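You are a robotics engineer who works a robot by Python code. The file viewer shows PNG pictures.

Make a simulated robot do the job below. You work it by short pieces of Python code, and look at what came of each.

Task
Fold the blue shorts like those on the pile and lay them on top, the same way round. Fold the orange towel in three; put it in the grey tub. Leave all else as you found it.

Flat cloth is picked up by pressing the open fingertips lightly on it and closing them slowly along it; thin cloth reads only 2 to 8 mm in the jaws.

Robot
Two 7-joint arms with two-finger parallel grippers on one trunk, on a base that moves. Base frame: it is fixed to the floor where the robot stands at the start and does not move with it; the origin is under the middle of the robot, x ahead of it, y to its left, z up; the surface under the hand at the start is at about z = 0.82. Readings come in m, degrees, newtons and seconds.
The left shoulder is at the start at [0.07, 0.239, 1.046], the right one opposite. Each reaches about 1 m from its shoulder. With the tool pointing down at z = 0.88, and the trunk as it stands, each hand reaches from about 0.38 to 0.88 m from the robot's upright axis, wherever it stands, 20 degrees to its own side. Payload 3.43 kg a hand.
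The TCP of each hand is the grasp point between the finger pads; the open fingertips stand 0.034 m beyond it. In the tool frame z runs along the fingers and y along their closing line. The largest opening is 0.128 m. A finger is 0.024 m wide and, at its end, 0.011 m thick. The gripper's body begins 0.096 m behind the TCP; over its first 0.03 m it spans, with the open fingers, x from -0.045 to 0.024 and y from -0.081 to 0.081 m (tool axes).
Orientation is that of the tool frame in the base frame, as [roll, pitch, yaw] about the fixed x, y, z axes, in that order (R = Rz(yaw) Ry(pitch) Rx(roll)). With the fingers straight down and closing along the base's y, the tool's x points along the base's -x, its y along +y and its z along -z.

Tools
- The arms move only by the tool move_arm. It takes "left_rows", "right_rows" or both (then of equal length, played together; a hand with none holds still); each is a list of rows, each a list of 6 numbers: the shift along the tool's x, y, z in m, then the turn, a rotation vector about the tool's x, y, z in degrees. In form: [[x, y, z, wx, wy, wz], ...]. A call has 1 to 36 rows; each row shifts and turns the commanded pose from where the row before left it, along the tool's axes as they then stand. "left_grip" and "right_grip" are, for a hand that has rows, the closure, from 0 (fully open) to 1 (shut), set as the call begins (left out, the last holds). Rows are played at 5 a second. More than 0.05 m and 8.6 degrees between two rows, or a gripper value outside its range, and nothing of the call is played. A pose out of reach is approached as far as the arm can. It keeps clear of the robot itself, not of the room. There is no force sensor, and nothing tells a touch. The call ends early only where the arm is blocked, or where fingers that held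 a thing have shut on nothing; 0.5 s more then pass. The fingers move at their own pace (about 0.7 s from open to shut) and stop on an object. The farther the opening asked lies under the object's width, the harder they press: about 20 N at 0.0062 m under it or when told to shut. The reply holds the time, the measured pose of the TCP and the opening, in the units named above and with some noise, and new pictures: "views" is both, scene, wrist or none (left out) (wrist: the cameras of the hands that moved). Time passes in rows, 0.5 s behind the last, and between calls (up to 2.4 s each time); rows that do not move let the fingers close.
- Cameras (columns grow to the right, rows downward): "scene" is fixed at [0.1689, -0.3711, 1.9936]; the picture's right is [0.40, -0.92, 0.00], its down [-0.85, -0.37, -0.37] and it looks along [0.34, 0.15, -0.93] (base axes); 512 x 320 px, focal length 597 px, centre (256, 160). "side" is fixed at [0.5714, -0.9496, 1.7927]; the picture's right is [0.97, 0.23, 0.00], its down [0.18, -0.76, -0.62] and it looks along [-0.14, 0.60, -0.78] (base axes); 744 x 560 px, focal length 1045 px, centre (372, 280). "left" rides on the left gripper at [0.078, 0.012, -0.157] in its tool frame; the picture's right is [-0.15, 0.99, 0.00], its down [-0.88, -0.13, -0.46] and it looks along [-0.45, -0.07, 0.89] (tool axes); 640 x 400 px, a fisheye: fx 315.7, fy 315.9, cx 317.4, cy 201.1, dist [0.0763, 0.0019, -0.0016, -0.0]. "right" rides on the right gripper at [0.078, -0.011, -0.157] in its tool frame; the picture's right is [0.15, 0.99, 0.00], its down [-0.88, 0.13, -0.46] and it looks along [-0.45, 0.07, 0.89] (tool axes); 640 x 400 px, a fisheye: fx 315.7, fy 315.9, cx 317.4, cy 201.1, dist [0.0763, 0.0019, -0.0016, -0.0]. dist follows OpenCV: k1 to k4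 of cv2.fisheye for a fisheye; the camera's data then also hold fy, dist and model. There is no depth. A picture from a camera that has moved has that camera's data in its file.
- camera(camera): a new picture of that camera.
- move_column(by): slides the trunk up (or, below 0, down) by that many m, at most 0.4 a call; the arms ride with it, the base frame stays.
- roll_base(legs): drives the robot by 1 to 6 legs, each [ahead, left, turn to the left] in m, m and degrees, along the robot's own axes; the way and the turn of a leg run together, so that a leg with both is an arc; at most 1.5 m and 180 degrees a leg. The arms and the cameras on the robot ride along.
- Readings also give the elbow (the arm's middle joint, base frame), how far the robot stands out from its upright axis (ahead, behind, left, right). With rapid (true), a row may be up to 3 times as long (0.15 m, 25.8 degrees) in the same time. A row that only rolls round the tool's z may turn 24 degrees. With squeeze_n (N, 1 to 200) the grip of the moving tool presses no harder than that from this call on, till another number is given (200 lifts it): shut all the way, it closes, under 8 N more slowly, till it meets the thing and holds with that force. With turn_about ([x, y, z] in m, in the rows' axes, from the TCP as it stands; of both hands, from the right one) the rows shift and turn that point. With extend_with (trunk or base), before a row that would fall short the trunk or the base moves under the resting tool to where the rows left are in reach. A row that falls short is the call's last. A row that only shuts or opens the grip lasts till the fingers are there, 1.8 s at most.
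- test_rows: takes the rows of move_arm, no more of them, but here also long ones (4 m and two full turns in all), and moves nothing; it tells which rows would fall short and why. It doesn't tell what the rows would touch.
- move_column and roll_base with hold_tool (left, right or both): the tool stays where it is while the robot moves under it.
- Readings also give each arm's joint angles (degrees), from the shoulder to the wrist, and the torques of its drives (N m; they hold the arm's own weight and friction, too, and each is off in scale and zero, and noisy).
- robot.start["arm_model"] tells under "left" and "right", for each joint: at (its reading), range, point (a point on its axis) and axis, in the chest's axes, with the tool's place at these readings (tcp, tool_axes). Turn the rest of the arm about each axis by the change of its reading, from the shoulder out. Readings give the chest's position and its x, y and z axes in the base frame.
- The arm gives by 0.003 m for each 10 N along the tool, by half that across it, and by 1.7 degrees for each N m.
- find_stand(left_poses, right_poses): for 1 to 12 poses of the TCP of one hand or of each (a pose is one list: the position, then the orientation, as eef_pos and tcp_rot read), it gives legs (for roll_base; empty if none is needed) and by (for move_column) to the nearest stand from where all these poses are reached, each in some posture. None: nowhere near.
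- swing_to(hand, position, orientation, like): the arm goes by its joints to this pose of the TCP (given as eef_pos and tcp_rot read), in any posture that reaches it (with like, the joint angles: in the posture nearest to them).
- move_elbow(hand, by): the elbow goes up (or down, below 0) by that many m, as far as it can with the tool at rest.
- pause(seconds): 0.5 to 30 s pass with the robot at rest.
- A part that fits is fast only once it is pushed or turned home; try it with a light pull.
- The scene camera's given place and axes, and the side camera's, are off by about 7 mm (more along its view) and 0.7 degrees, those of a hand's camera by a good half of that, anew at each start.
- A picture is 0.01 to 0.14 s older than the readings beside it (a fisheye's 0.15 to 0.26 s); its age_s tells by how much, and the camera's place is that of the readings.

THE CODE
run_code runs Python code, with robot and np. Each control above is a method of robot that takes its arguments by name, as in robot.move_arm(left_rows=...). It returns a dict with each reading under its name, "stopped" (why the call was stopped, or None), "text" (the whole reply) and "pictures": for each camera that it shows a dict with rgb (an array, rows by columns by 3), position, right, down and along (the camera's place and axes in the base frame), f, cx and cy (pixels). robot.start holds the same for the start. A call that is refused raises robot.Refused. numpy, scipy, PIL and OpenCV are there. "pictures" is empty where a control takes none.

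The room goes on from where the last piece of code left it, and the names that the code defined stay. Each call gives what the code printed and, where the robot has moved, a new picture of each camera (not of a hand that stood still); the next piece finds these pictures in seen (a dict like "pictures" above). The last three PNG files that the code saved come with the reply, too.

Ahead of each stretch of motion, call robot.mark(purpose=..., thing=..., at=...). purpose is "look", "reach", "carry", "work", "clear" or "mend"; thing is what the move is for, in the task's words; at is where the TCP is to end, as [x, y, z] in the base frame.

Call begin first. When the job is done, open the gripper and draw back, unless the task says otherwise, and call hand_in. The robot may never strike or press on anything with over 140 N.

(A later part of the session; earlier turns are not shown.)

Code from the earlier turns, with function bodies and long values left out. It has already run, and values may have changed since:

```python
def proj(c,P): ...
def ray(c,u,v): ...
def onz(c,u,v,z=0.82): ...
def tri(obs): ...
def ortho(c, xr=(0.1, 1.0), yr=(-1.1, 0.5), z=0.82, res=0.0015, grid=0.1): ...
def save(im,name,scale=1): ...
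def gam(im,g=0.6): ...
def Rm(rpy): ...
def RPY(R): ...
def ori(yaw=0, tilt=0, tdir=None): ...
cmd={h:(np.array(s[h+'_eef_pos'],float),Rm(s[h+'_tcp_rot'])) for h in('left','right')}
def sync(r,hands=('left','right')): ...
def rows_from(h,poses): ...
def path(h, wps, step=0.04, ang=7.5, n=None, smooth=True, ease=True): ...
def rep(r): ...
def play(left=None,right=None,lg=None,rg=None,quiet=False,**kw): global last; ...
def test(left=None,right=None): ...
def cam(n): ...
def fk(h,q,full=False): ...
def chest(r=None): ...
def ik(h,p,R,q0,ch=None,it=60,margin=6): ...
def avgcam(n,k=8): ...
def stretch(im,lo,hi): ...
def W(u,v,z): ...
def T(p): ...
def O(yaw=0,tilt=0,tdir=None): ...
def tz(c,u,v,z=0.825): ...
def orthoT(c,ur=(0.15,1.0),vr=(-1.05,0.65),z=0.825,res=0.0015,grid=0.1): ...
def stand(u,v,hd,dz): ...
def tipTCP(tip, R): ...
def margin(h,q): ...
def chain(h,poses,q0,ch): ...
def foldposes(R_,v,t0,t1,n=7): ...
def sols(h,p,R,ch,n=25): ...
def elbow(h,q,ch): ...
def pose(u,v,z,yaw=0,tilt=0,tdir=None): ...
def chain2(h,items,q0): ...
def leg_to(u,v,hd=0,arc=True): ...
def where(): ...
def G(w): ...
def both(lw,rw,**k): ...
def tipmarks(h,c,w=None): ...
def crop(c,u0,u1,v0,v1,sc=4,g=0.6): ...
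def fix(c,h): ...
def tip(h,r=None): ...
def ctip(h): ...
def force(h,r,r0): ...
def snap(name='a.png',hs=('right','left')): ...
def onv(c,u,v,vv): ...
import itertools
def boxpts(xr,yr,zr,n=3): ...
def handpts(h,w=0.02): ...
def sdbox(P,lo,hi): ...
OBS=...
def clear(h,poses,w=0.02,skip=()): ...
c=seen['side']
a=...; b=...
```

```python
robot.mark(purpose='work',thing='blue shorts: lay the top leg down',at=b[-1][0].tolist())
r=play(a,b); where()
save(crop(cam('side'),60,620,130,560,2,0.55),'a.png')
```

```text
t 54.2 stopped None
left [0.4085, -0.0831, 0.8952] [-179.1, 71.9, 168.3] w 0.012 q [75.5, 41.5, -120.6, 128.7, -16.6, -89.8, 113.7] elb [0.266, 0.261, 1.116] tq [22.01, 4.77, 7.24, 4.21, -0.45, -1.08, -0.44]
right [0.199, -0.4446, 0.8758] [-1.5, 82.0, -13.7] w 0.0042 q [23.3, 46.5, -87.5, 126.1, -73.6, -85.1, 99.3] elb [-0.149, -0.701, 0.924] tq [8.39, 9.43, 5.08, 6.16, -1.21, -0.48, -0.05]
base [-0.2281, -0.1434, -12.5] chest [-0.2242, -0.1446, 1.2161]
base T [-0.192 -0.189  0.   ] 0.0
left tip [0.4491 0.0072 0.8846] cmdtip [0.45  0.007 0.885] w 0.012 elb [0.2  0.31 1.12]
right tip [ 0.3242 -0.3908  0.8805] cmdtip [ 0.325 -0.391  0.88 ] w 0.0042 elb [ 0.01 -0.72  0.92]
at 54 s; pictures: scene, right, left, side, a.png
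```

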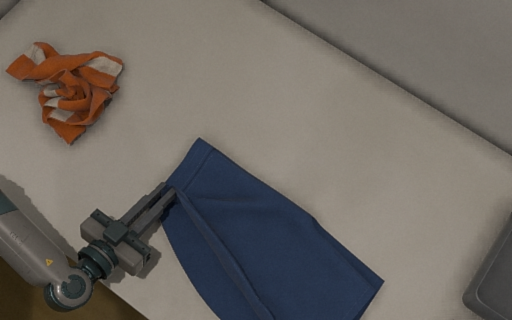

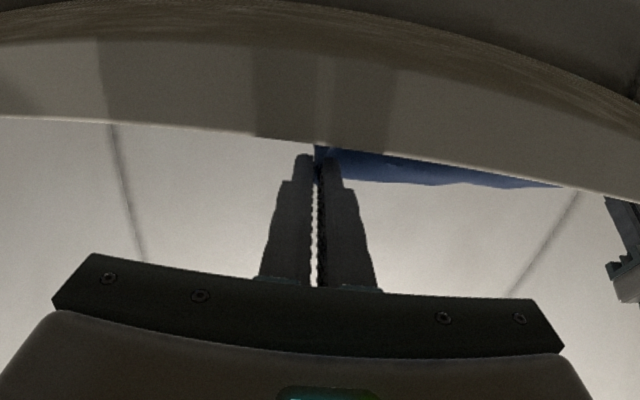

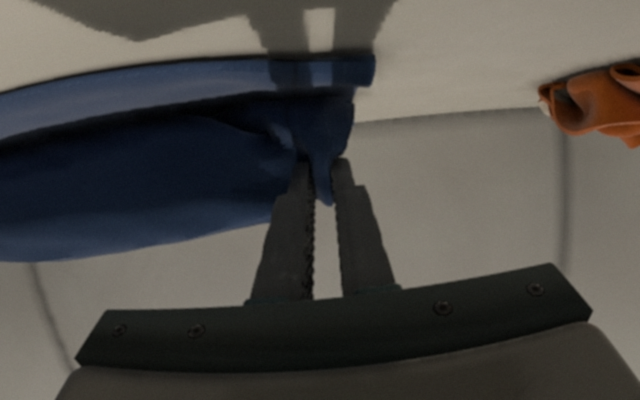

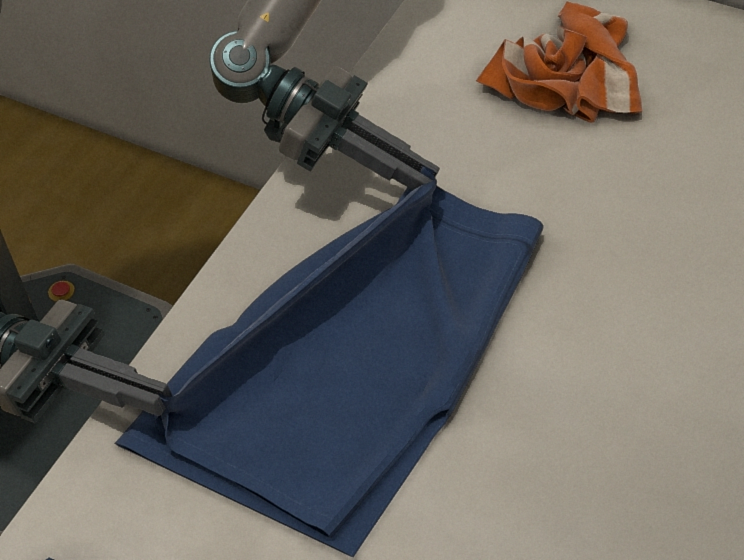

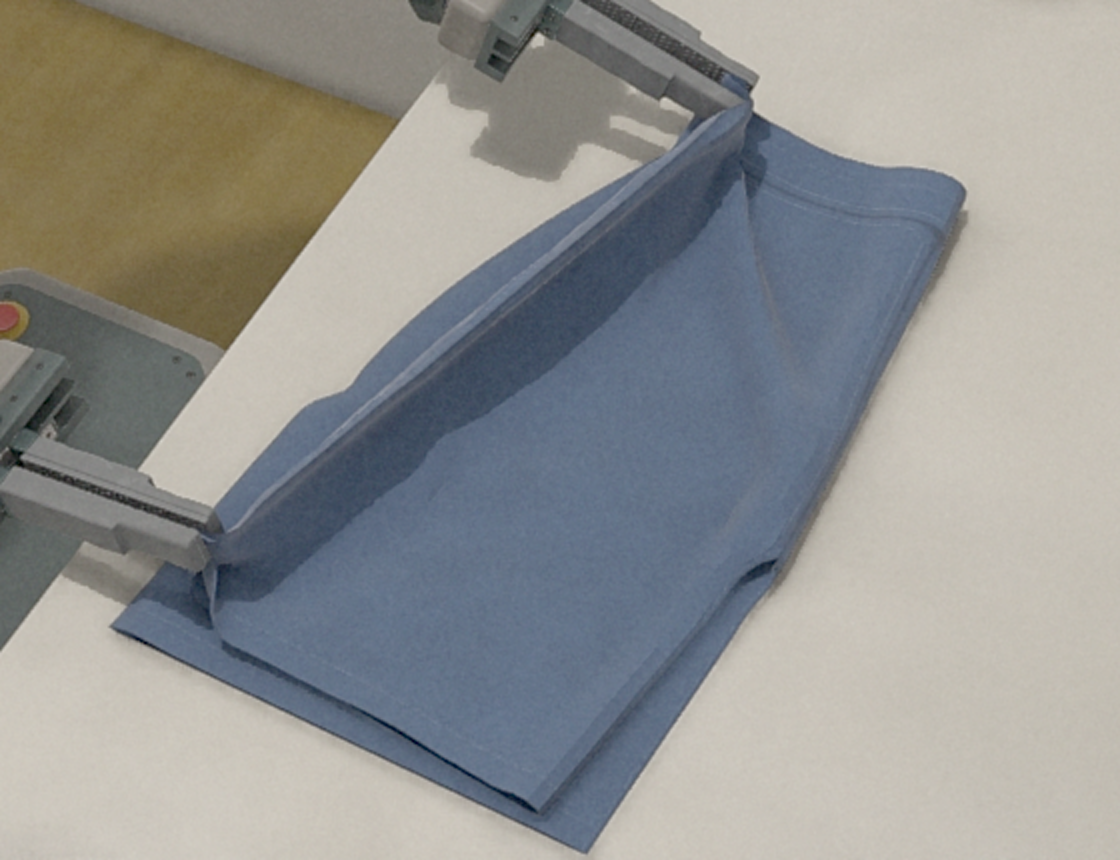

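```python
c=seen['side']
print('nose waist',tz(c,542,226,0.835),'top inner hem',tz(c,329,534,0.832),'crotch',tz(c,448,410,0.838))
robot.mark(purpose='mend',thing='blue shorts: re-lay the top leg so its edges meet',at=pose(0.36,-0.397,0.88,0,92)[0].tolist())
a,b=both([pose(0.52,0.006,0.94,0,80),pose(0.60,0.005,0.985,0,83)],[pose(0.385,-0.393,0.95,0,88),pose(0.50,-0.395,1.055,0,95),pose(0.60,-0.397,1.108,0,97)],step=0.035,ang=6)
print(clear('left',a),clear('right',b))
r=play(a,b,quiet=True)
a,b=both([pose(0.59,0.006,0.965,0,83),pose(0.545,0.008,0.935,0,82),pose(0.51,0.009,0.91,0,78),pose(0.475,0.009,0.885,0,72)],[pose(0.59,-0.398,1.08,0,98),pose(0.53,-0.398,1.03,0,98),pose(0.445,-0.398,0.955,0,86),pose(0.40,-0.398,0.915,0,84),pose(0.36,-0.398,0.88,0,88)],step=0.02,ang=5)
print(len(a),clear('left',a),clear('right',b))
assert min([v[0] for v in list(clear('left',a).values())+list(clear('right',b).values())]+[1])>0.008
r=play(a,b); where()
c=cam('side'); save(crop(c,60,620,130,560,2,0.55),'a.png')
```

```text
nose waist [0.5845 0.0452 0.835 ] top inner hem [ 0.5334 -0.4236  0.832 ] crotch [ 0.5843 -0.246   0.838 ]
{('cam', 'table'): (0.024, 0)} {}
17 {('cam', 'table'): (0.019, 16)} {('cam', 'table'): (0.022, 12), ('body', 'table'): (0.039, 16)}
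t 61.3 stopped None
left [0.4324, -0.0868, 0.896] [-179.5, 72.0, 168.1] w 0.0122 q [76.4, 41.3, -119.5, 125.3, -15.1, -86.3, 113.7] elb [0.268, 0.26, 1.121] tq [21.23, 4.18, 8.08, 1.99, -0.36, -1.4, -0.36]
right [0.2318, -0.4588, 0.8813] [175.2, 88.0, 162.8] w 0.0042 q [26.6, 48.1, -82.5, 130.6, -56.7, -81.4, 93.9] elb [-0.136, -0.714, 0.941] tq [9.91, 10.37, 6.0, 5.8, -1.16, -0.43, 0.03]
base [-0.2281, -0.1434, -12.5] chest [-0.2241, -0.1447, 1.2163]
base T [-0.192 -0.189  0.   ] 0.0
left tip [0.4733 0.0089 0.8855] cmdtip [0.475 0.009 0.885] w 0.0122 elb [0.21 0.31 1.12]
right tip [ 0.3596 -0.3977  0.8801] cmdtip [ 0.36  -0.398  0.88 ] w 0.0042 elb [ 0.02 -0.73  0.94]
at 61 s; pictures: scene, right, left, side, a.png
```

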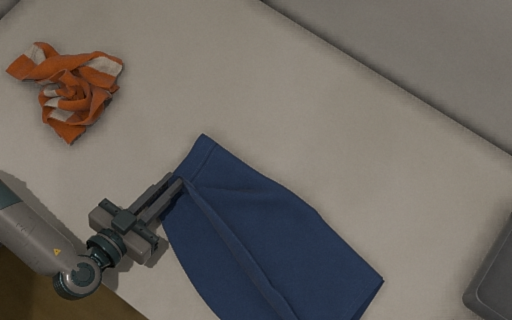

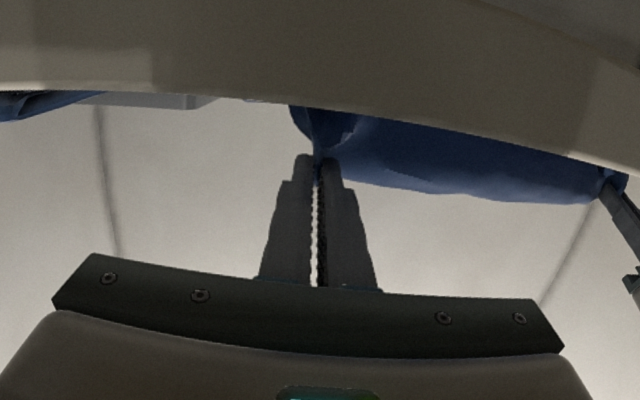

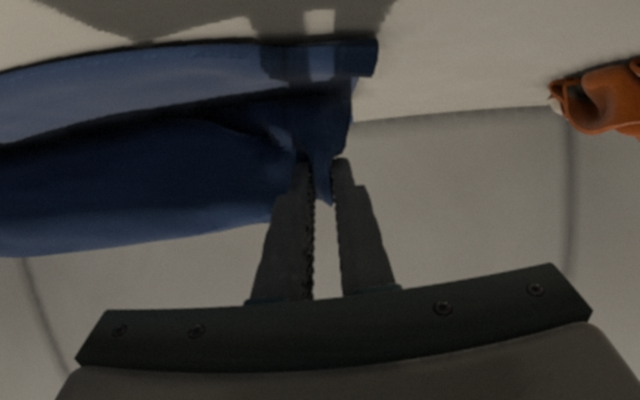

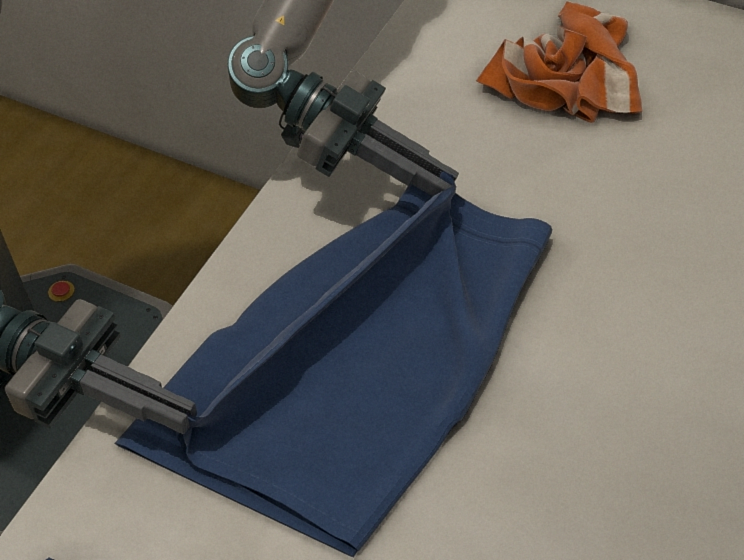

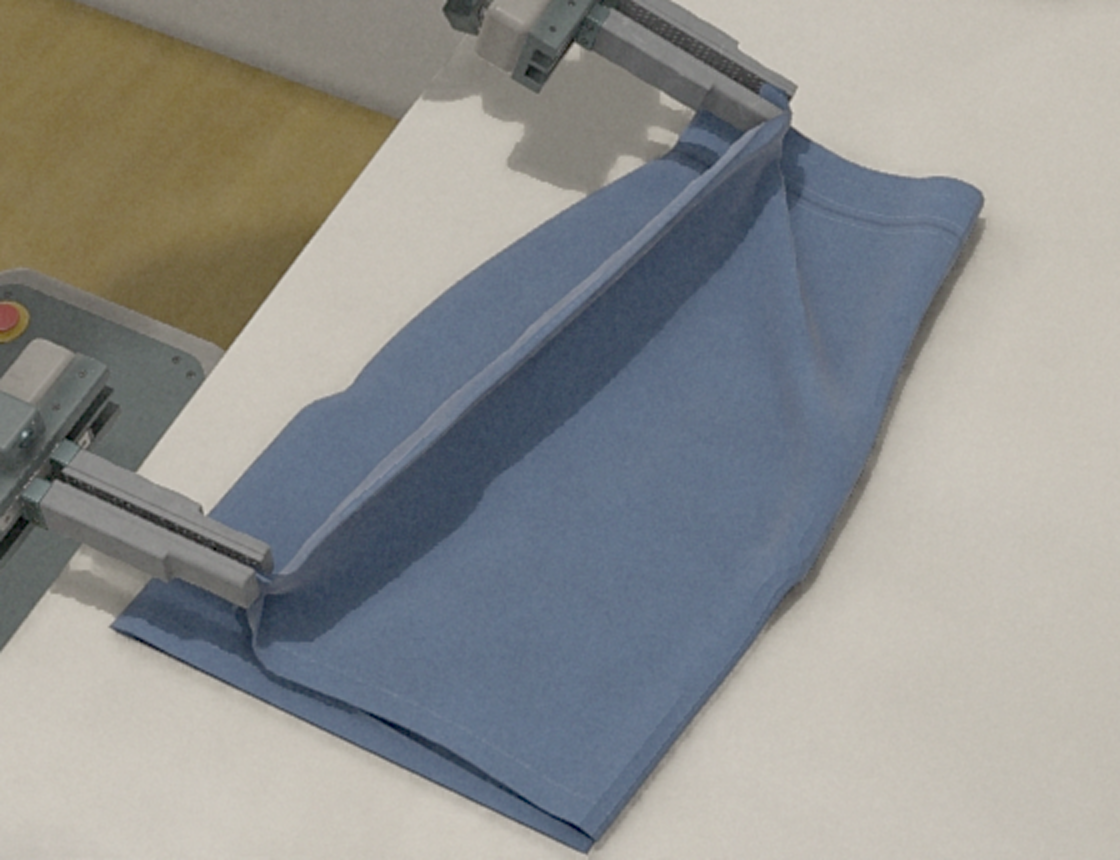

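```python
robot.mark(purpose='work',thing='blue shorts: lay the top leg down',at=pose(0.32,-0.398,0.848,0,95)[0].tolist())
a,b=both([pose(0.445,0.009,0.858,0,63)],[pose(0.32,-0.399,0.848,0,95)],step=0.012,ang=3)
print(len(a),clear('left',a),clear('right',b),test(a,b))
assert min([v[0] for v in list(clear('left',a).values())+list(clear('right',b).values())]+[1])>0.002
r=play(a,b); where()
c=cam('side'); save(crop(c,60,620,130,560,2,0.55),'a.png')
```

```text
5 {('cam', 'table'): (0.02, 0), ('finger', 'table'): (0.04, 4)} {('body', 'table'): (0.028, 1), ('finger', 'table'): (0.01, 4)} every row is in reach
t 62.9 stopped None
left [0.4047, -0.0806, 0.8736] [-179.6, 62.9, 167.6] w 0.0122 q [77.1, 42.2, -119.7, 128.7, -6.5, -84.7, 112.3] elb [0.267, 0.265, 1.125] tq [21.88, 5.03, 7.64, 2.1, -0.26, -1.23, -0.43]
right [0.1926, -0.4509, 0.8459] [-0.5, 84.9, -13.0] w 0.0042 q [20.7, 46.8, -86.5, 123.7, -72.9, -83.6, 101.8] elb [-0.163, -0.7, 0.92] tq [6.34, 11.34, 3.78, 5.1, -0.54, -0.7, 0.09]
base [-0.2281, -0.1434, -12.5] chest [-0.2244, -0.1445, 1.2157]
base T [-0.192 -0.189  0.   ] 0.0
left tip [0.4428 0.0087 0.8581] cmdtip [0.445 0.009 0.858] w 0.0122 elb [0.2  0.32 1.12]
right tip [ 0.3195 -0.3985  0.8489] cmdtip [ 0.32  -0.399  0.848] w 0.0042 elb [-0.01 -0.72  0.92]
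at 63 s; pictures: scene, right, left, side, a.png
```

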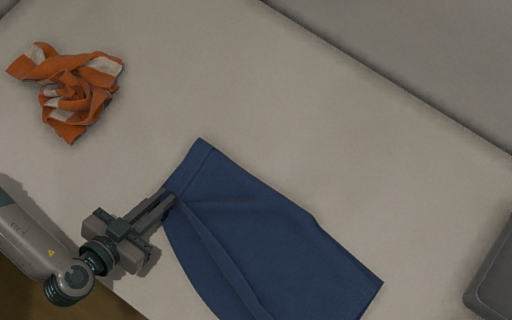

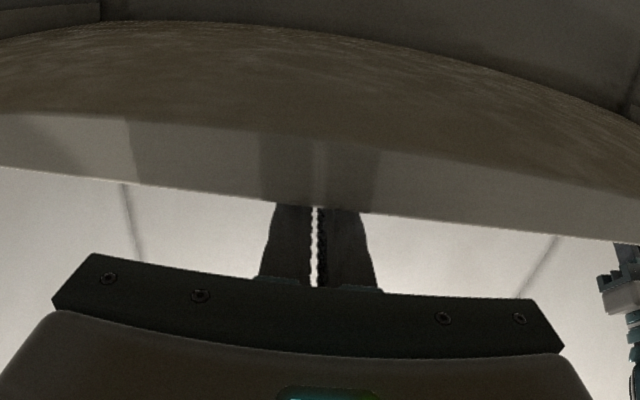

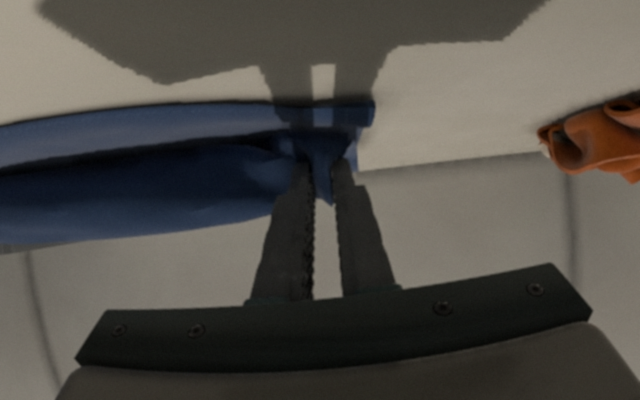

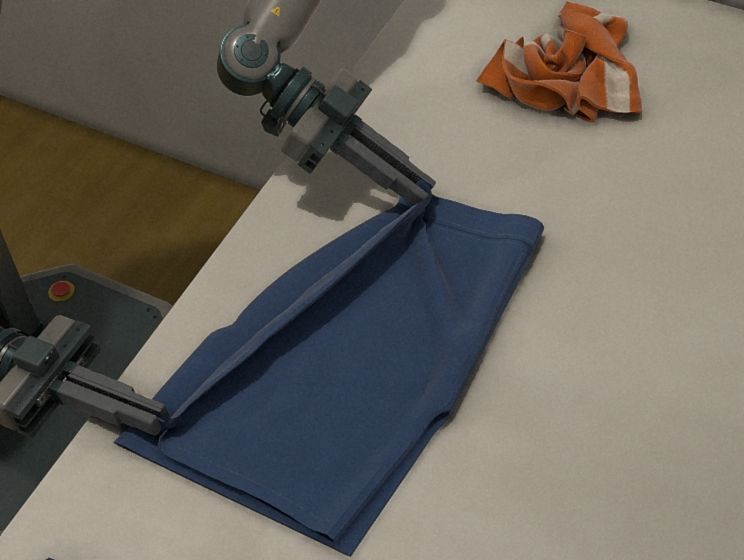

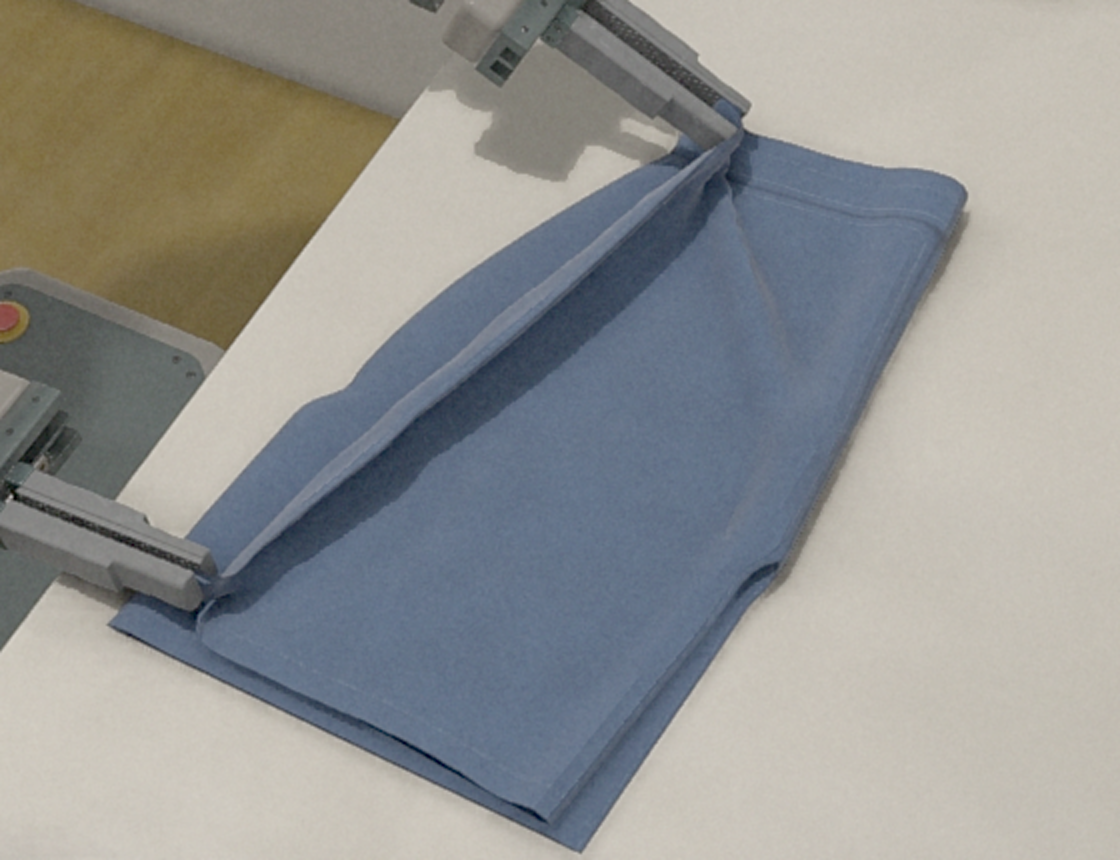

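```python
robot.mark(purpose='clear',thing='blue shorts',at=pose(0.245,-0.399,0.875,0,88)[0].tolist())
a,b=both([pose(0.40,0.012,0.864,0,61),pose(0.37,0.03,0.90,0,55)],[pose(0.275,-0.402,0.851,0,93),pose(0.245,-0.405,0.885,0,84)],step=0.015,ang=4)
a=[cmd['left']]+a; b=[cmd['right']]+b
print(len(a),clear('left',a),clear('right',b),test(a,b))
r=play(a,b,G(0.04),G(0.035)); where()
c=cam('side'); save(crop(c,60,620,130,560,2,0.55),'a.png')
```

```text
8 {('cam', 'table'): (0.025, 0), ('finger', 'table'): (0.04, 0)} {('finger', 'table'): (0.01, 0)} every row is in reach
t 65.8 stopped None
left [0.3392, -0.0446, 0.9195] [-179.7, 54.9, 167.5] w 0.0401 q [82.3, 48.3, -118.8, 143.9, 4.6, -90.0, 108.8] elb [0.252, 0.303, 1.161] tq [19.74, 3.41, 7.56, 4.48, -0.36, -0.64, -0.41]
right [0.1175, -0.4409, 0.889] [-179.9, 84.2, 167.8] w 0.0351 q [16.1, 51.3, -88.6, 142.6, -67.2, -89.6, 88.4] elb [-0.199, -0.717, 0.936] tq [5.33, 11.72, 3.64, 6.78, -1.04, -0.05, -0.08]
base [-0.2281, -0.1434, -12.5] chest [-0.2248, -0.1444, 1.217]
base T [-0.192 -0.189  0.   ] 0.0
left tip [0.3686 0.0297 0.9   ] cmdtip [0.37 0.03 0.9 ] w 0.0401 elb [0.18 0.35 1.16]
right tip [ 0.244  -0.4049  0.8856] cmdtip [ 0.245 -0.405  0.885] w 0.0351 elb [-0.04 -0.74  0.94]
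at 66 s; pictures: scene, right, left, side, a.png
```

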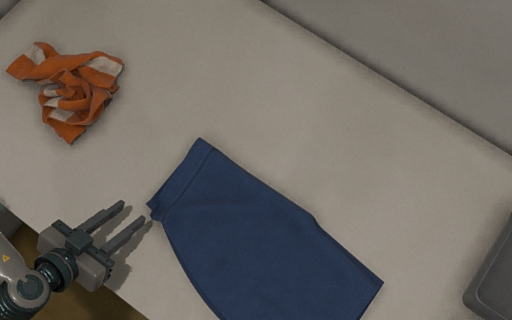

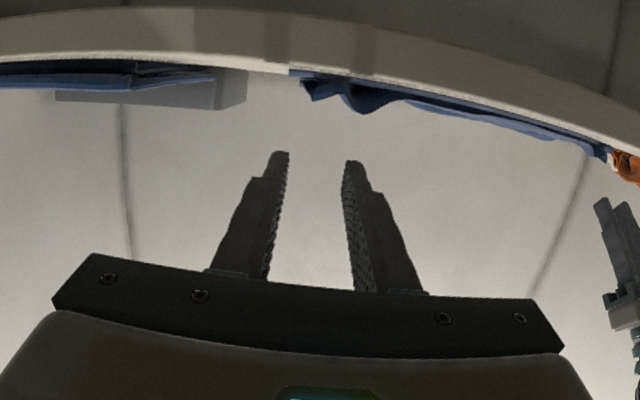

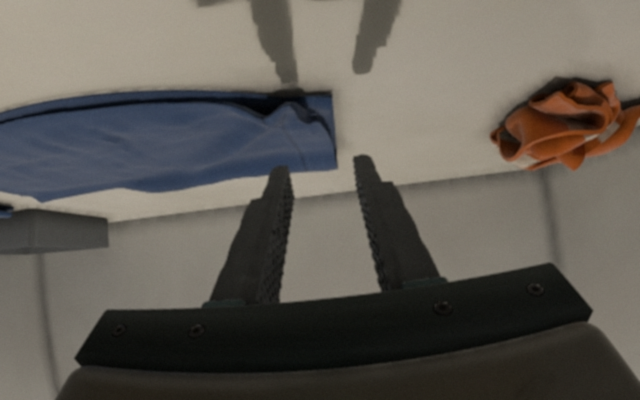

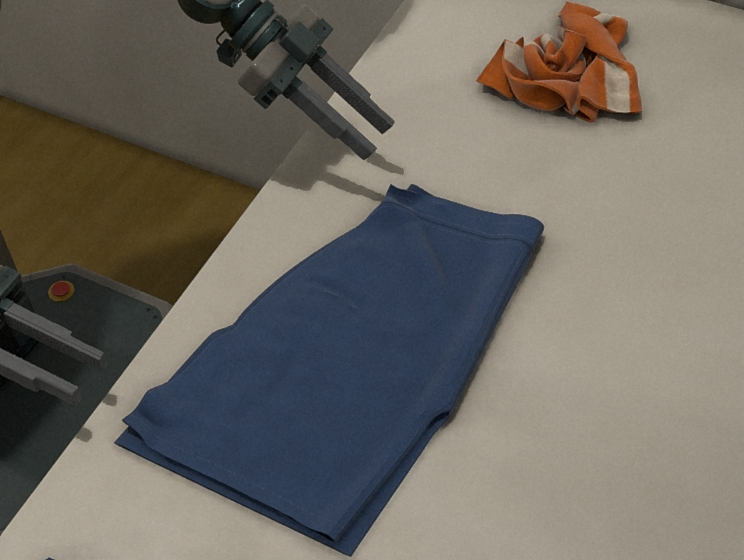

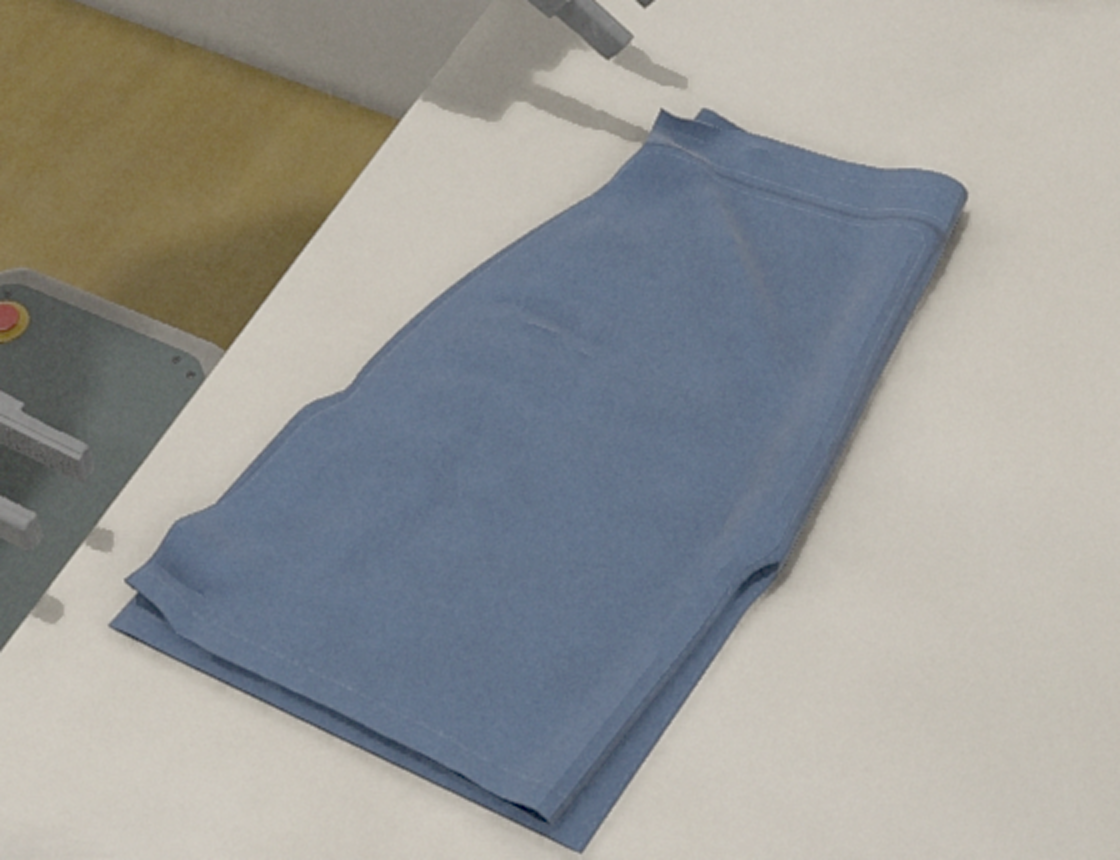

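```python
c5=avgcam('right',6); cs=avgcam('side',4); l5=avgcam('left',4)
save(np.vstack([crop(c5,0,260,40,130,5,0.45),crop(c5,280,540,60,150,5,0.45)]),'a.png')
save(gam(orthoT(cs,(0.2,0.7),(-0.6,0.15),0.83,0.0007,0.05)),'b.png')
save(crop(l5,100,380,70,210,4,0.5),'c.png')
```

```text
at 66 s; pictures: a.png, b.png, c.png
```

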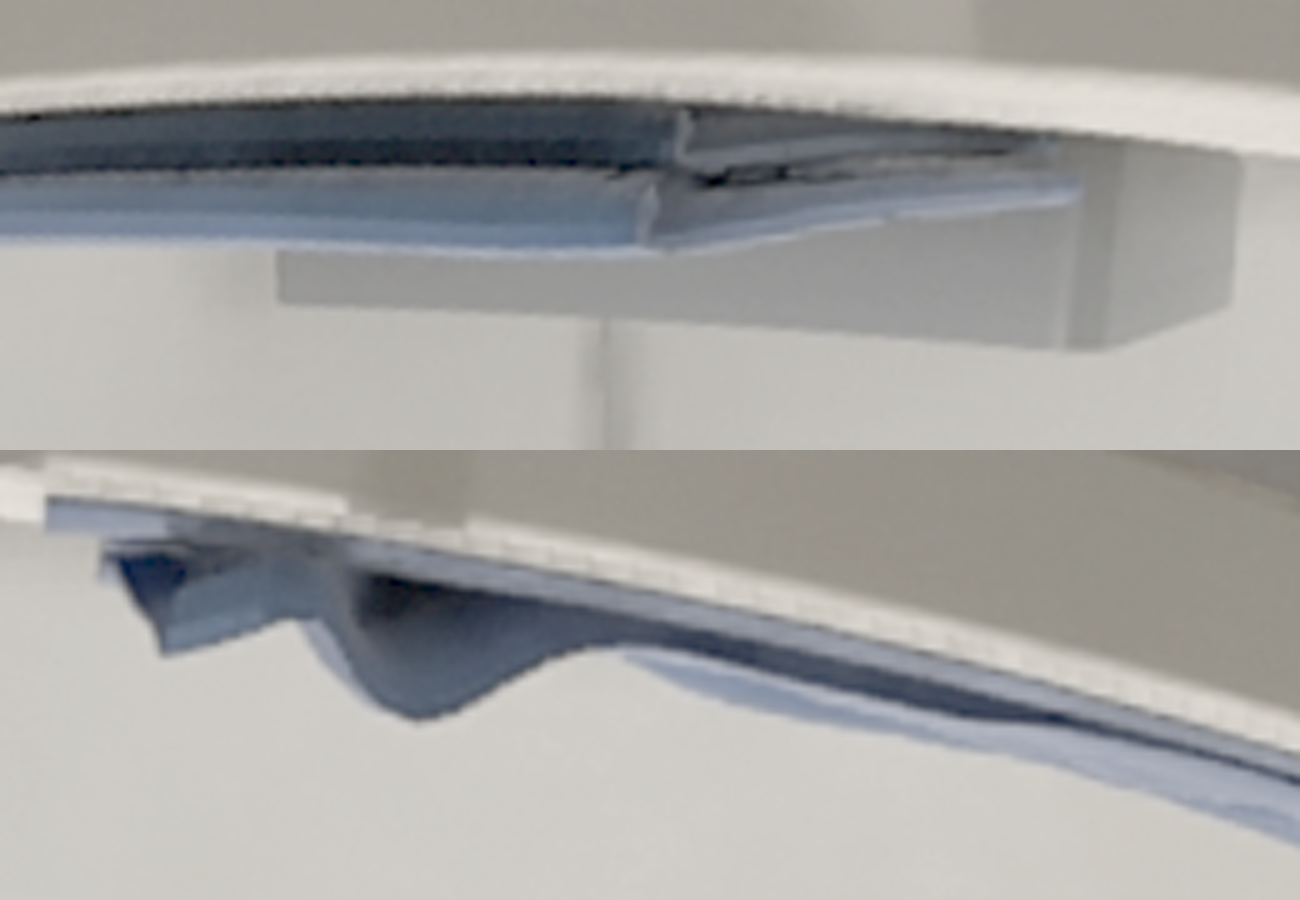

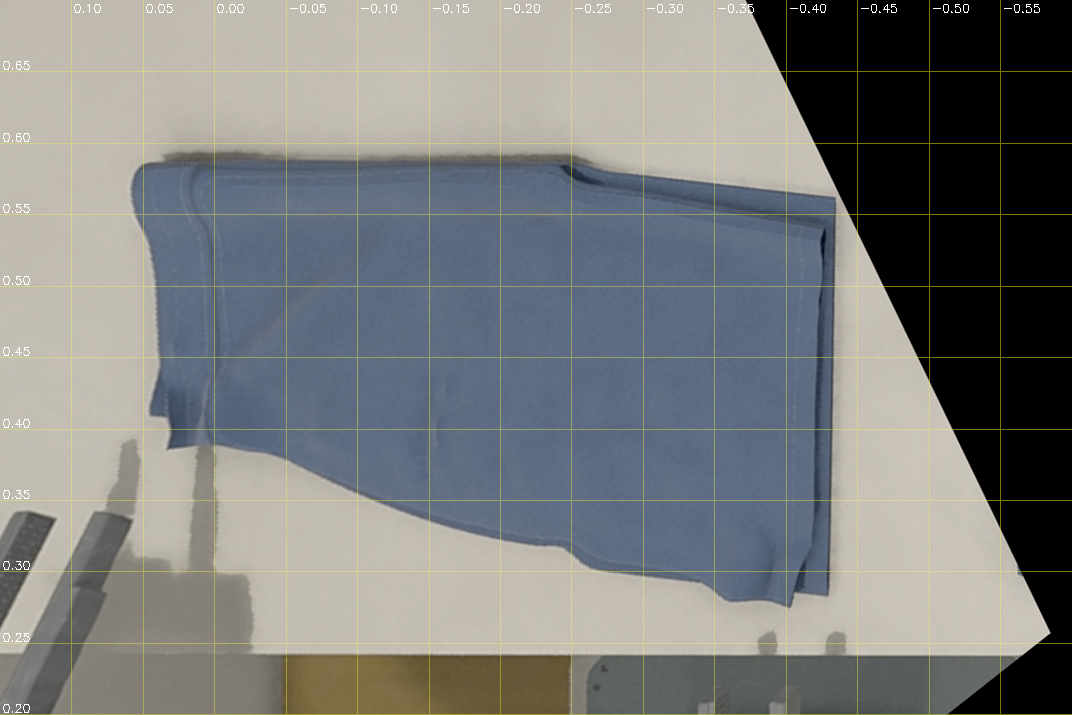

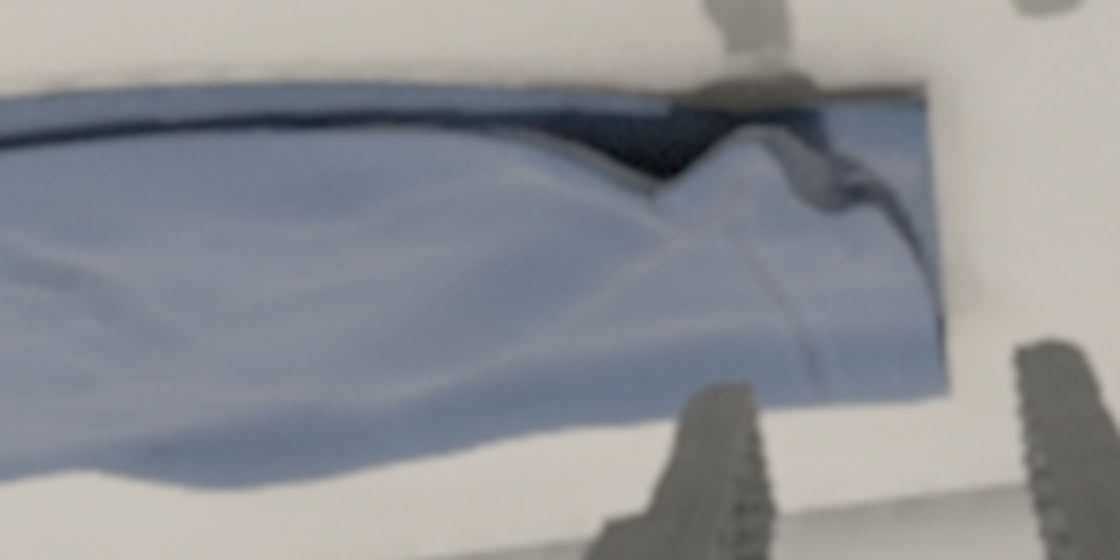

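```python
S1=stand(-0.07,-0.17,0,0.17)
print('fold2')
qR=chain2('right',[(pose(0.49,0.025,0.822,0,5,-90),S1),(pose(0.49,-0.22,1.04,0,10,90),S1),(pose(0.49,-0.43,0.86,0,55,90),S1)],[75,39,-66,100,64,-95,55])
print('pick')
qR=chain2('right',[(pose(0.365,-0.24,0.822,0,8,-90),S1),(pose(0.365,-0.24,1.13,0,0),S1)],qR)
for yl in(0,180):
    print('left yaw',yl)
    seeds=[[110,42,-108,97,104,-83,64]] if yl==0 else [[110,42,-108,97,104,-83,-120],[110,42,-108,97,104,-83,170]]
    for sd in seeds:
        qL=chain2('left',[(pose(0.55,-0.24,0.822,yl,8,-90),S1),(pose(0.55,-0.24,1.13,yl,0),S1),(pose(0.5,-0.16,1.13,yl+45,0),S1),(pose(0.5,-0.14,1.13,yl+90,0),S1)],sd)
        for st in [(-0.15,-0.47,0,0.3),(-0.15,-0.4,-15,0.3)]:
            print(' ',st); S2=stand(*st)
            chain2('left',[(pose(0.57,-0.61,1.13,yl+90,10,0),S2),(pose(0.33,-0.61,0.87,yl+90,55,0),S2)],qL)
qR=chain2('right',[(pose(0.5,-0.33,1.13,90,0),S1)],qR)
for st in [(-0.15,-0.47,0,0.3),(-0.15,-0.4,-15,0.3)]:
    S2=stand(*st); print(st)
    chain2('right',[(pose(0.57,-0.80,1.13,90,10,0),S2),(pose(0.33,-0.80,0.87,90,55,0),S2)],qR)
```

```text
fold2
    right [0.49 0.03 0.86] err 0.0 0.0 q [ 76. -14. -91.  65.  76. -92.  79.] m 9 elb [ 0.39 -0.27  1.12]
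    right [ 0.49 -0.23  1.07] err 0.0 0.0 q [ 92.  28. -80. 105.  98. -91.  78.] m 24 elb [ 0.39 -0.58  1.24]
    right [ 0.49 -0.46  0.88] err 0.0 0.0 q [ 52.  62. -67.  91. 129. -62.   7.] m 35 elb [ 0.18 -0.77  1.09]
pick
    right [ 0.37 -0.24  0.86] err 0.0 0.0 q [  80.   22. -101.  121.   76.  -91.  101.] m 23 elb [ 0.4  -0.53  1.14]
    right [ 0.37 -0.24  1.16] err 0.0 0.0 q [114.  28. -87. 120. 116. -91.  93.] m 24 elb [ 0.36 -0.58  1.38]
left yaw 0
    left [ 0.55 -0.24  0.86] err 0.0 0.0 q [  89.    7. -109.   80.   95.  -63.   72.] m 30 elb [0.43 0.09 1.2 ]
    left [ 0.55 -0.24  1.16] err 0.0 0.0 q [113.   3. -99.  71. 114. -91.  67.] m 24 elb [0.39 0.06 1.38]
    left [ 0.5  -0.16  1.16] err 0.0 0.0 q [ 120.   15. -104.   92.  119.  -84.  117.] m 31 elb [0.37 0.15 1.42]
    left [ 0.5  -0.14  1.16] err 0.0 0.0 q [ 132.   12. -123.   93.  133.  -71.  151.] m 21 elb [0.32 0.13 1.49]
  (-0.15, -0.47, 0, 0.3)
    left [ 0.56 -0.61  1.16] err 0.0 0.0 q [ 104.  -11. -110.   52.  106.  -76.  150.] m 12 elb [ 0.32 -0.34  1.43]
    left [ 0.3  -0.61  0.89] err 0.0 0.0 q [ 10.  -6. -69. 102. -43. -88. 152.] m 17 elb [ 0.   -0.3   0.93]
  (-0.15, -0.4, -15, 0.3)
    left [ 0.56 -0.61  1.16] err 0.0 0.0 q [ 111.   -2. -126.   61.  119.  -68.  158.] m 14 elb [ 0.36 -0.33  1.48]
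    left [ 0.3  -0.61  0.89] err 0.0 0.0 q [ 17.  -4. -70.  99. 139. 100. -16.] m 15 elb [ 0.09 -0.28  0.94]
left yaw 180
    left [ 0.55 -0.24  0.86] err 0.0 0.0 q [  89.    7. -109.   80.   95.  -63. -108.] m 30 elb [0.43 0.09 1.2 ]
    left [ 0.55 -0.24  1.16] err 0.0 0.0 q [ 113.    3.  -99.   71.  114.  -91. -113.] m 24 elb [0.39 0.06 1.38]
    left [ 0.5  -0.16  1.16] err 0.0 0.0 q [ 120.   15. -105.   92.  119.  -84.  -63.] m 31 elb [0.37 0.15 1.42]
    left [ 0.5  -0.14  1.16] err 0.0 0.0 q [ 125.   16. -112.   93.  124.  -79.  -22.] m 35 elb [0.35 0.16 1.45]
  (-0.15, -0.47, 0, 0.3)
    left [ 0.56 -0.61  1.16] err 0.0 0.0 q [ 101.  -10. -106.   52.  101.  -79.  -29.] m 13 elb [ 0.33 -0.34  1.42]
    left [ 0.3  -0.61  0.89] err 0.0 0.0 q [  64.  -12. -124.  102.   15. -107.   38.] m 8 elb [ 0.28 -0.34  1.15]
  (-0.15, -0.4, -15, 0.3)
    left [ 0.56 -0.61  1.16] err 0.0 0.0 q [ 109.   -0. -121.   61.  113.  -71.  -21.] m 23 elb [ 0.37 -0.32  1.47]
    left [ 0.3  -0.61  0.89] err 0.0 0.0 q [  71.  -14. -129.   99.   31. -107.   55.] m 8 elb [ 0.31 -0.4   1.2 ]
    left [ 0.55 -0.24  0.86] err 0.158 58.0 q [ 119.  -21. -146.   88.  163.  -21.  171.] m 1 elb [ 0.35 -0.1   1.39]
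    left [ 0.55 -0.24  1.16] err 0.043 53.8 q [ 140.  -20. -146.   68.  163.  -69.  171.] m 1 elb [ 0.27 -0.09  1.5 ]
    left [ 0.5  -0.16  1.16] err 0.093 101.8 q [ 151.  -22. -146.   81.  163.  -68.  171.] m 1 elb [ 0.21 -0.1   1.54]
    left [ 0.5  -0.14  1.16] err 0.12 144.1 q [ 149.  -22. -146.   74.  163.  -79.  171.] m 1 elb [ 0.22 -0.1   1.54]
  (-0.15, -0.47, 0, 0.3)
    left [ 0.56 -0.61  1.16] err 0.309 163.3 q [ 169.  -22. -146.  112.  163.   22.  171.] m 1 elb [ 0.02 -0.4   1.72]
    left [ 0.3  -0.61  0.89] err 0.0 0.0 q [ 10.  -6. -69. 102. 137.  88. 152.] m 17 elb [ 0.   -0.3   0.93]
  (-0.15, -0.4, -15, 0.3)
    left [ 0.56 -0.61  1.16] err 0.045 5.9 q [ 65. -22.  -2.  61. 163. 114. 118.] m 1 elb [ 0.3  -0.44  1.21]
    left [ 0.3  -0.61  0.89] err 0.0 0.0 q [  8.  -9. -59.  99. 130.  91. 155.] m 14 elb [ 0.03 -0.29  0.93]
    right [ 0.5  -0.33  1.16] err 0.0 0.0 q [115.  35. -98. 101. 112. -93. -24.] m 22 elb [ 0.33 -0.62  1.37]
(-0.15, -0.47, 0, 0.3)
    right [ 0.56 -0.8   1.16] err 0.0 0.0 q [ 102.   44. -102.   84.   93.  -79.  -51.] m 36 elb [ 0.24 -0.98  1.41]
    right [ 0.3  -0.8   0.89] err 0.0 0.0 q [  52.   65. -116.  131.  -28.  -71.   22.] m 13 elb [ 0.07 -1.08  1.21]
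(-0.15, -0.4, -15, 0.3)
    right [ 0.56 -0.8   1.16] err 0.0 0.0 q [ 98.  25. -99.  63.  96. -79. -68.] m 36 elb [ 0.2 -0.9  1.4]
    right [ 0.3  -0.8   0.89] err 0.0 0.0 q [  51.   60. -102.  121.  -19.  -51.    6.] m 23 elb [-0.06 -1.04  1.19]
at 66 s; pictures: none, as the robot has not moved
```

```python
robot.mark(purpose='reach',thing='blue shorts (middle of the waistband)',at=pose(0.49,0.022,0.86,0,5,-90)[0].tolist())
a,b=both([pose(0.38,0.12,0.98,-15,35,0),pose(0.42,0.30,1.04,-90,0)],[pose(0.30,-0.37,0.96,0,60),pose(0.37,-0.2,0.97,0,25),pose(0.375,-0.04,0.92,0,0)],step=0.04,ang=7.5)
print(len(a),clear('left',a),clear('right',b),test(a,b))
```

```text
15 {} {} left hand would fall short: row 1, 2 (row 1: joint 4 at its end (1 is at the shoulder); short by 0.02 m and 3.0 degrees; another posture of the arm reaches the last pose; with extend_with the robot looks for a place from which the rows are in reach)
right hand would fall short: row 1, 2, 3, 4, 5, 6, 7, 8, 9, 10, 11, 12 (row 1: joint 4 at its end (1 is at the shoulder); short by 0.02 m and 4.0 degrees; another posture of the arm reaches the last pose; with extend_with the robot looks for a place from which the rows are in reach)
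at 66 s; pictures: scene, side
```

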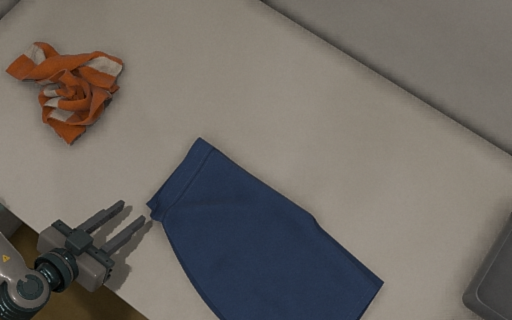

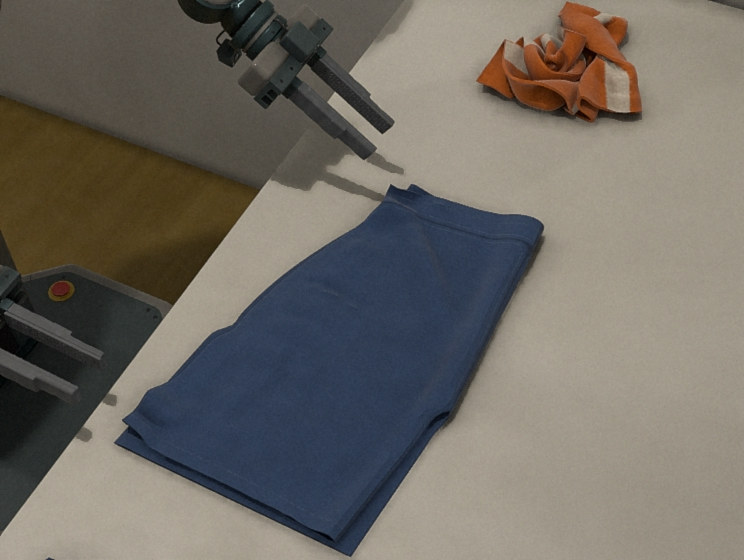

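```python
a,b=both([pose(0.42,0.10,0.93,-10,38,0),pose(0.44,0.28,1.03,-90,0)],[pose(0.33,-0.39,0.895,0,72),pose(0.40,-0.31,0.915,0,45),pose(0.39,-0.16,0.925,0,18),pose(0.375,-0.04,0.92,0,0)],step=0.04,ang=7.5)
t=test(a,b); print(len(a),clear('left',a),clear('right',b),t)
if t.startswith('every'):
    r=play(a,b,G(0.055),G(0.055)); 
    r=robot.roll_base(legs=[leg_to(-0.08,-0.16)]); last=r; sync(r); where()
```

```text
15 {} {} right hand would fall short: row 2, 4, 5, 6, 7, 8, 9, 10 (row 2: joint 4 at its end (1 is at the shoulder); short by 0.009 m and 2.0 degrees; another posture of the arm reaches the last pose; with extend_with the robot looks for a place from which the rows are in reach)
at 66 s; pictures: scene, side
```

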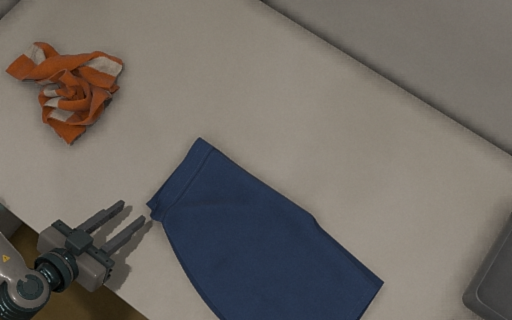

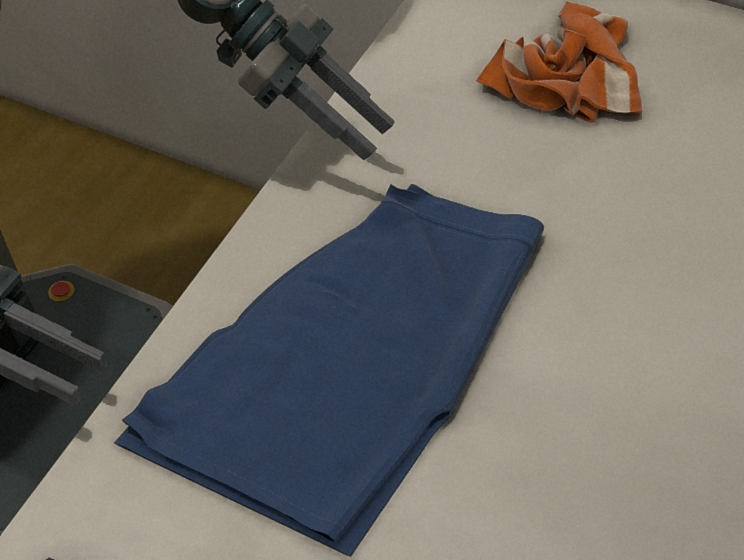

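```python
for rw in ([pose(0.35,-0.40,0.888,0,72),pose(0.45,-0.34,0.90,0,45),pose(0.43,-0.17,0.91,0,15),pose(0.385,-0.04,0.91,0,0)],
           [pose(0.36,-0.40,0.885,0,70),pose(0.48,-0.36,0.89,0,42),pose(0.46,-0.18,0.90,0,12),pose(0.385,-0.04,0.91,0,0)]):
    a,b=both([pose(0.42,0.10,0.93,-10,38,0),pose(0.44,0.28,1.03,-90,0)],rw,step=0.04,ang=7.5)
    t=test(a,b); print(len(a),clear('left',a),clear('right',b),t)
    if t.startswith('every'): break
chain2('right',[(p,chest()) for p in b[::2]],last['right_joint angles'])
```

```text
15 {} {} every row is in reach
    right [ 0.24 -0.41  0.89] err 0.0 0.0 q [ 20.  52. -86. 143. -57. -88.  88.] m 1 elb [-0.02 -0.74  0.95]
    right [ 0.31 -0.4   0.9 ] err 0.0 0.0 q [ 30.  50. -80. 142. -35. -87.  84.] m 2 elb [ 0.03 -0.74  0.96]
    right [ 0.38 -0.38  0.91] err 0.0 0.0 q [ 43.  45. -72. 137.  -4. -89.  78.] m 7 elb [ 0.11 -0.71  0.99]
    right [ 0.43 -0.34  0.92] err 0.0 0.0 q [ 57.  37. -71. 126.  24. -94.  76.] m 18 elb [ 0.19 -0.66  1.03]
    right [ 0.43 -0.26  0.94] err 0.0 0.0 q [ 75.  27. -83. 114.  49. -93.  84.] m 22 elb [ 0.26 -0.59  1.12]
    right [ 0.42 -0.17  0.94] err 0.0 0.0 q [ 82.  14. -87.  99.  68. -91.  84.] m 24 elb [ 0.3  -0.5   1.16]
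    right [ 0.4  -0.1   0.94] err 0.0 0.0 q [ 84.   4. -88.  88.  77. -91.  83.] m 24 elb [ 0.31 -0.43  1.17]
    right [ 0.39 -0.04  0.94] err 0.0 0.0 q [ 85.  -4. -88.  78.  84. -91.  81.] m 19 elb [ 0.3  -0.37  1.18]
at 66 s; pictures: scene, side
```

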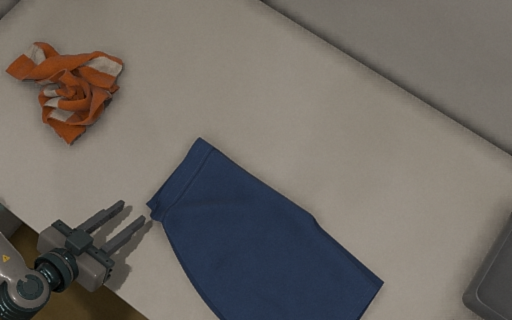

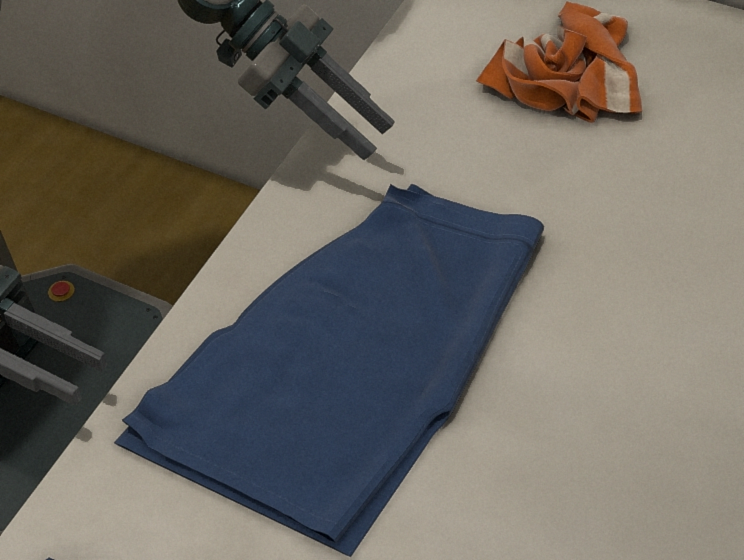

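```python
r=play(a,b,G(0.055),G(0.058),quiet=True)
r=robot.roll_base(legs=[leg_to(-0.085,-0.15)]); last=r; sync(r); where()
b=path('right',[pose(0.49,0.024,0.86,0,4,-90)],step=0.025)
print(test(right=b)); r=play(right=b); where(); snap(hs=('right',))
```

```text
base T [-0.084 -0.151  0.   ] 0.0
left tip [0.5465 0.32   1.0302] cmdtip [0.5465 0.32   1.0302] w 0.055 elb [0.22 0.43 1.32]
right tip [ 0.4916 -0.0022  0.9107] cmdtip [ 0.4916 -0.0022  0.9107] w 0.0582 elb [ 0.4  -0.33  1.13]
every row is in reach
t 73.3 stopped None
left [0.6033, 0.1939, 1.0638] [-180.0, 0.1, 77.3] w 0.055 q [118.1, 56.6, -120.2, 86.2, 105.4, -84.8, -65.3] elb [0.311, 0.372, 1.324] tq [23.06, -5.64, 8.89, -4.36, 0.24, -0.28, -0.47]
right [0.4841, -0.0807, 0.8936] [-175.9, -0.1, 167.3] w 0.0582 q [75.2, -10.0, -82.2, 70.6, 71.9, -98.6, 79.0] elb [0.32, -0.362, 1.114] tq [26.04, -3.51, 8.36, 2.02, -0.03, -0.06, 0.08]
base [-0.1143, -0.1292, -12.5] chest [-0.1081, -0.1277, 1.216]
base T [-0.084 -0.151  0.   ] 0.0
left tip [0.547  0.3198 1.0298] cmdtip [0.5465 0.32   1.0302] w 0.055 elb [0.22 0.43 1.32]
right tip [0.49   0.0236 0.8597] cmdtip [0.49  0.024 0.86 ] w 0.0582 elb [ 0.39 -0.28  1.11]
at 73 s; pictures: scene, right, left, side, a.png
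```

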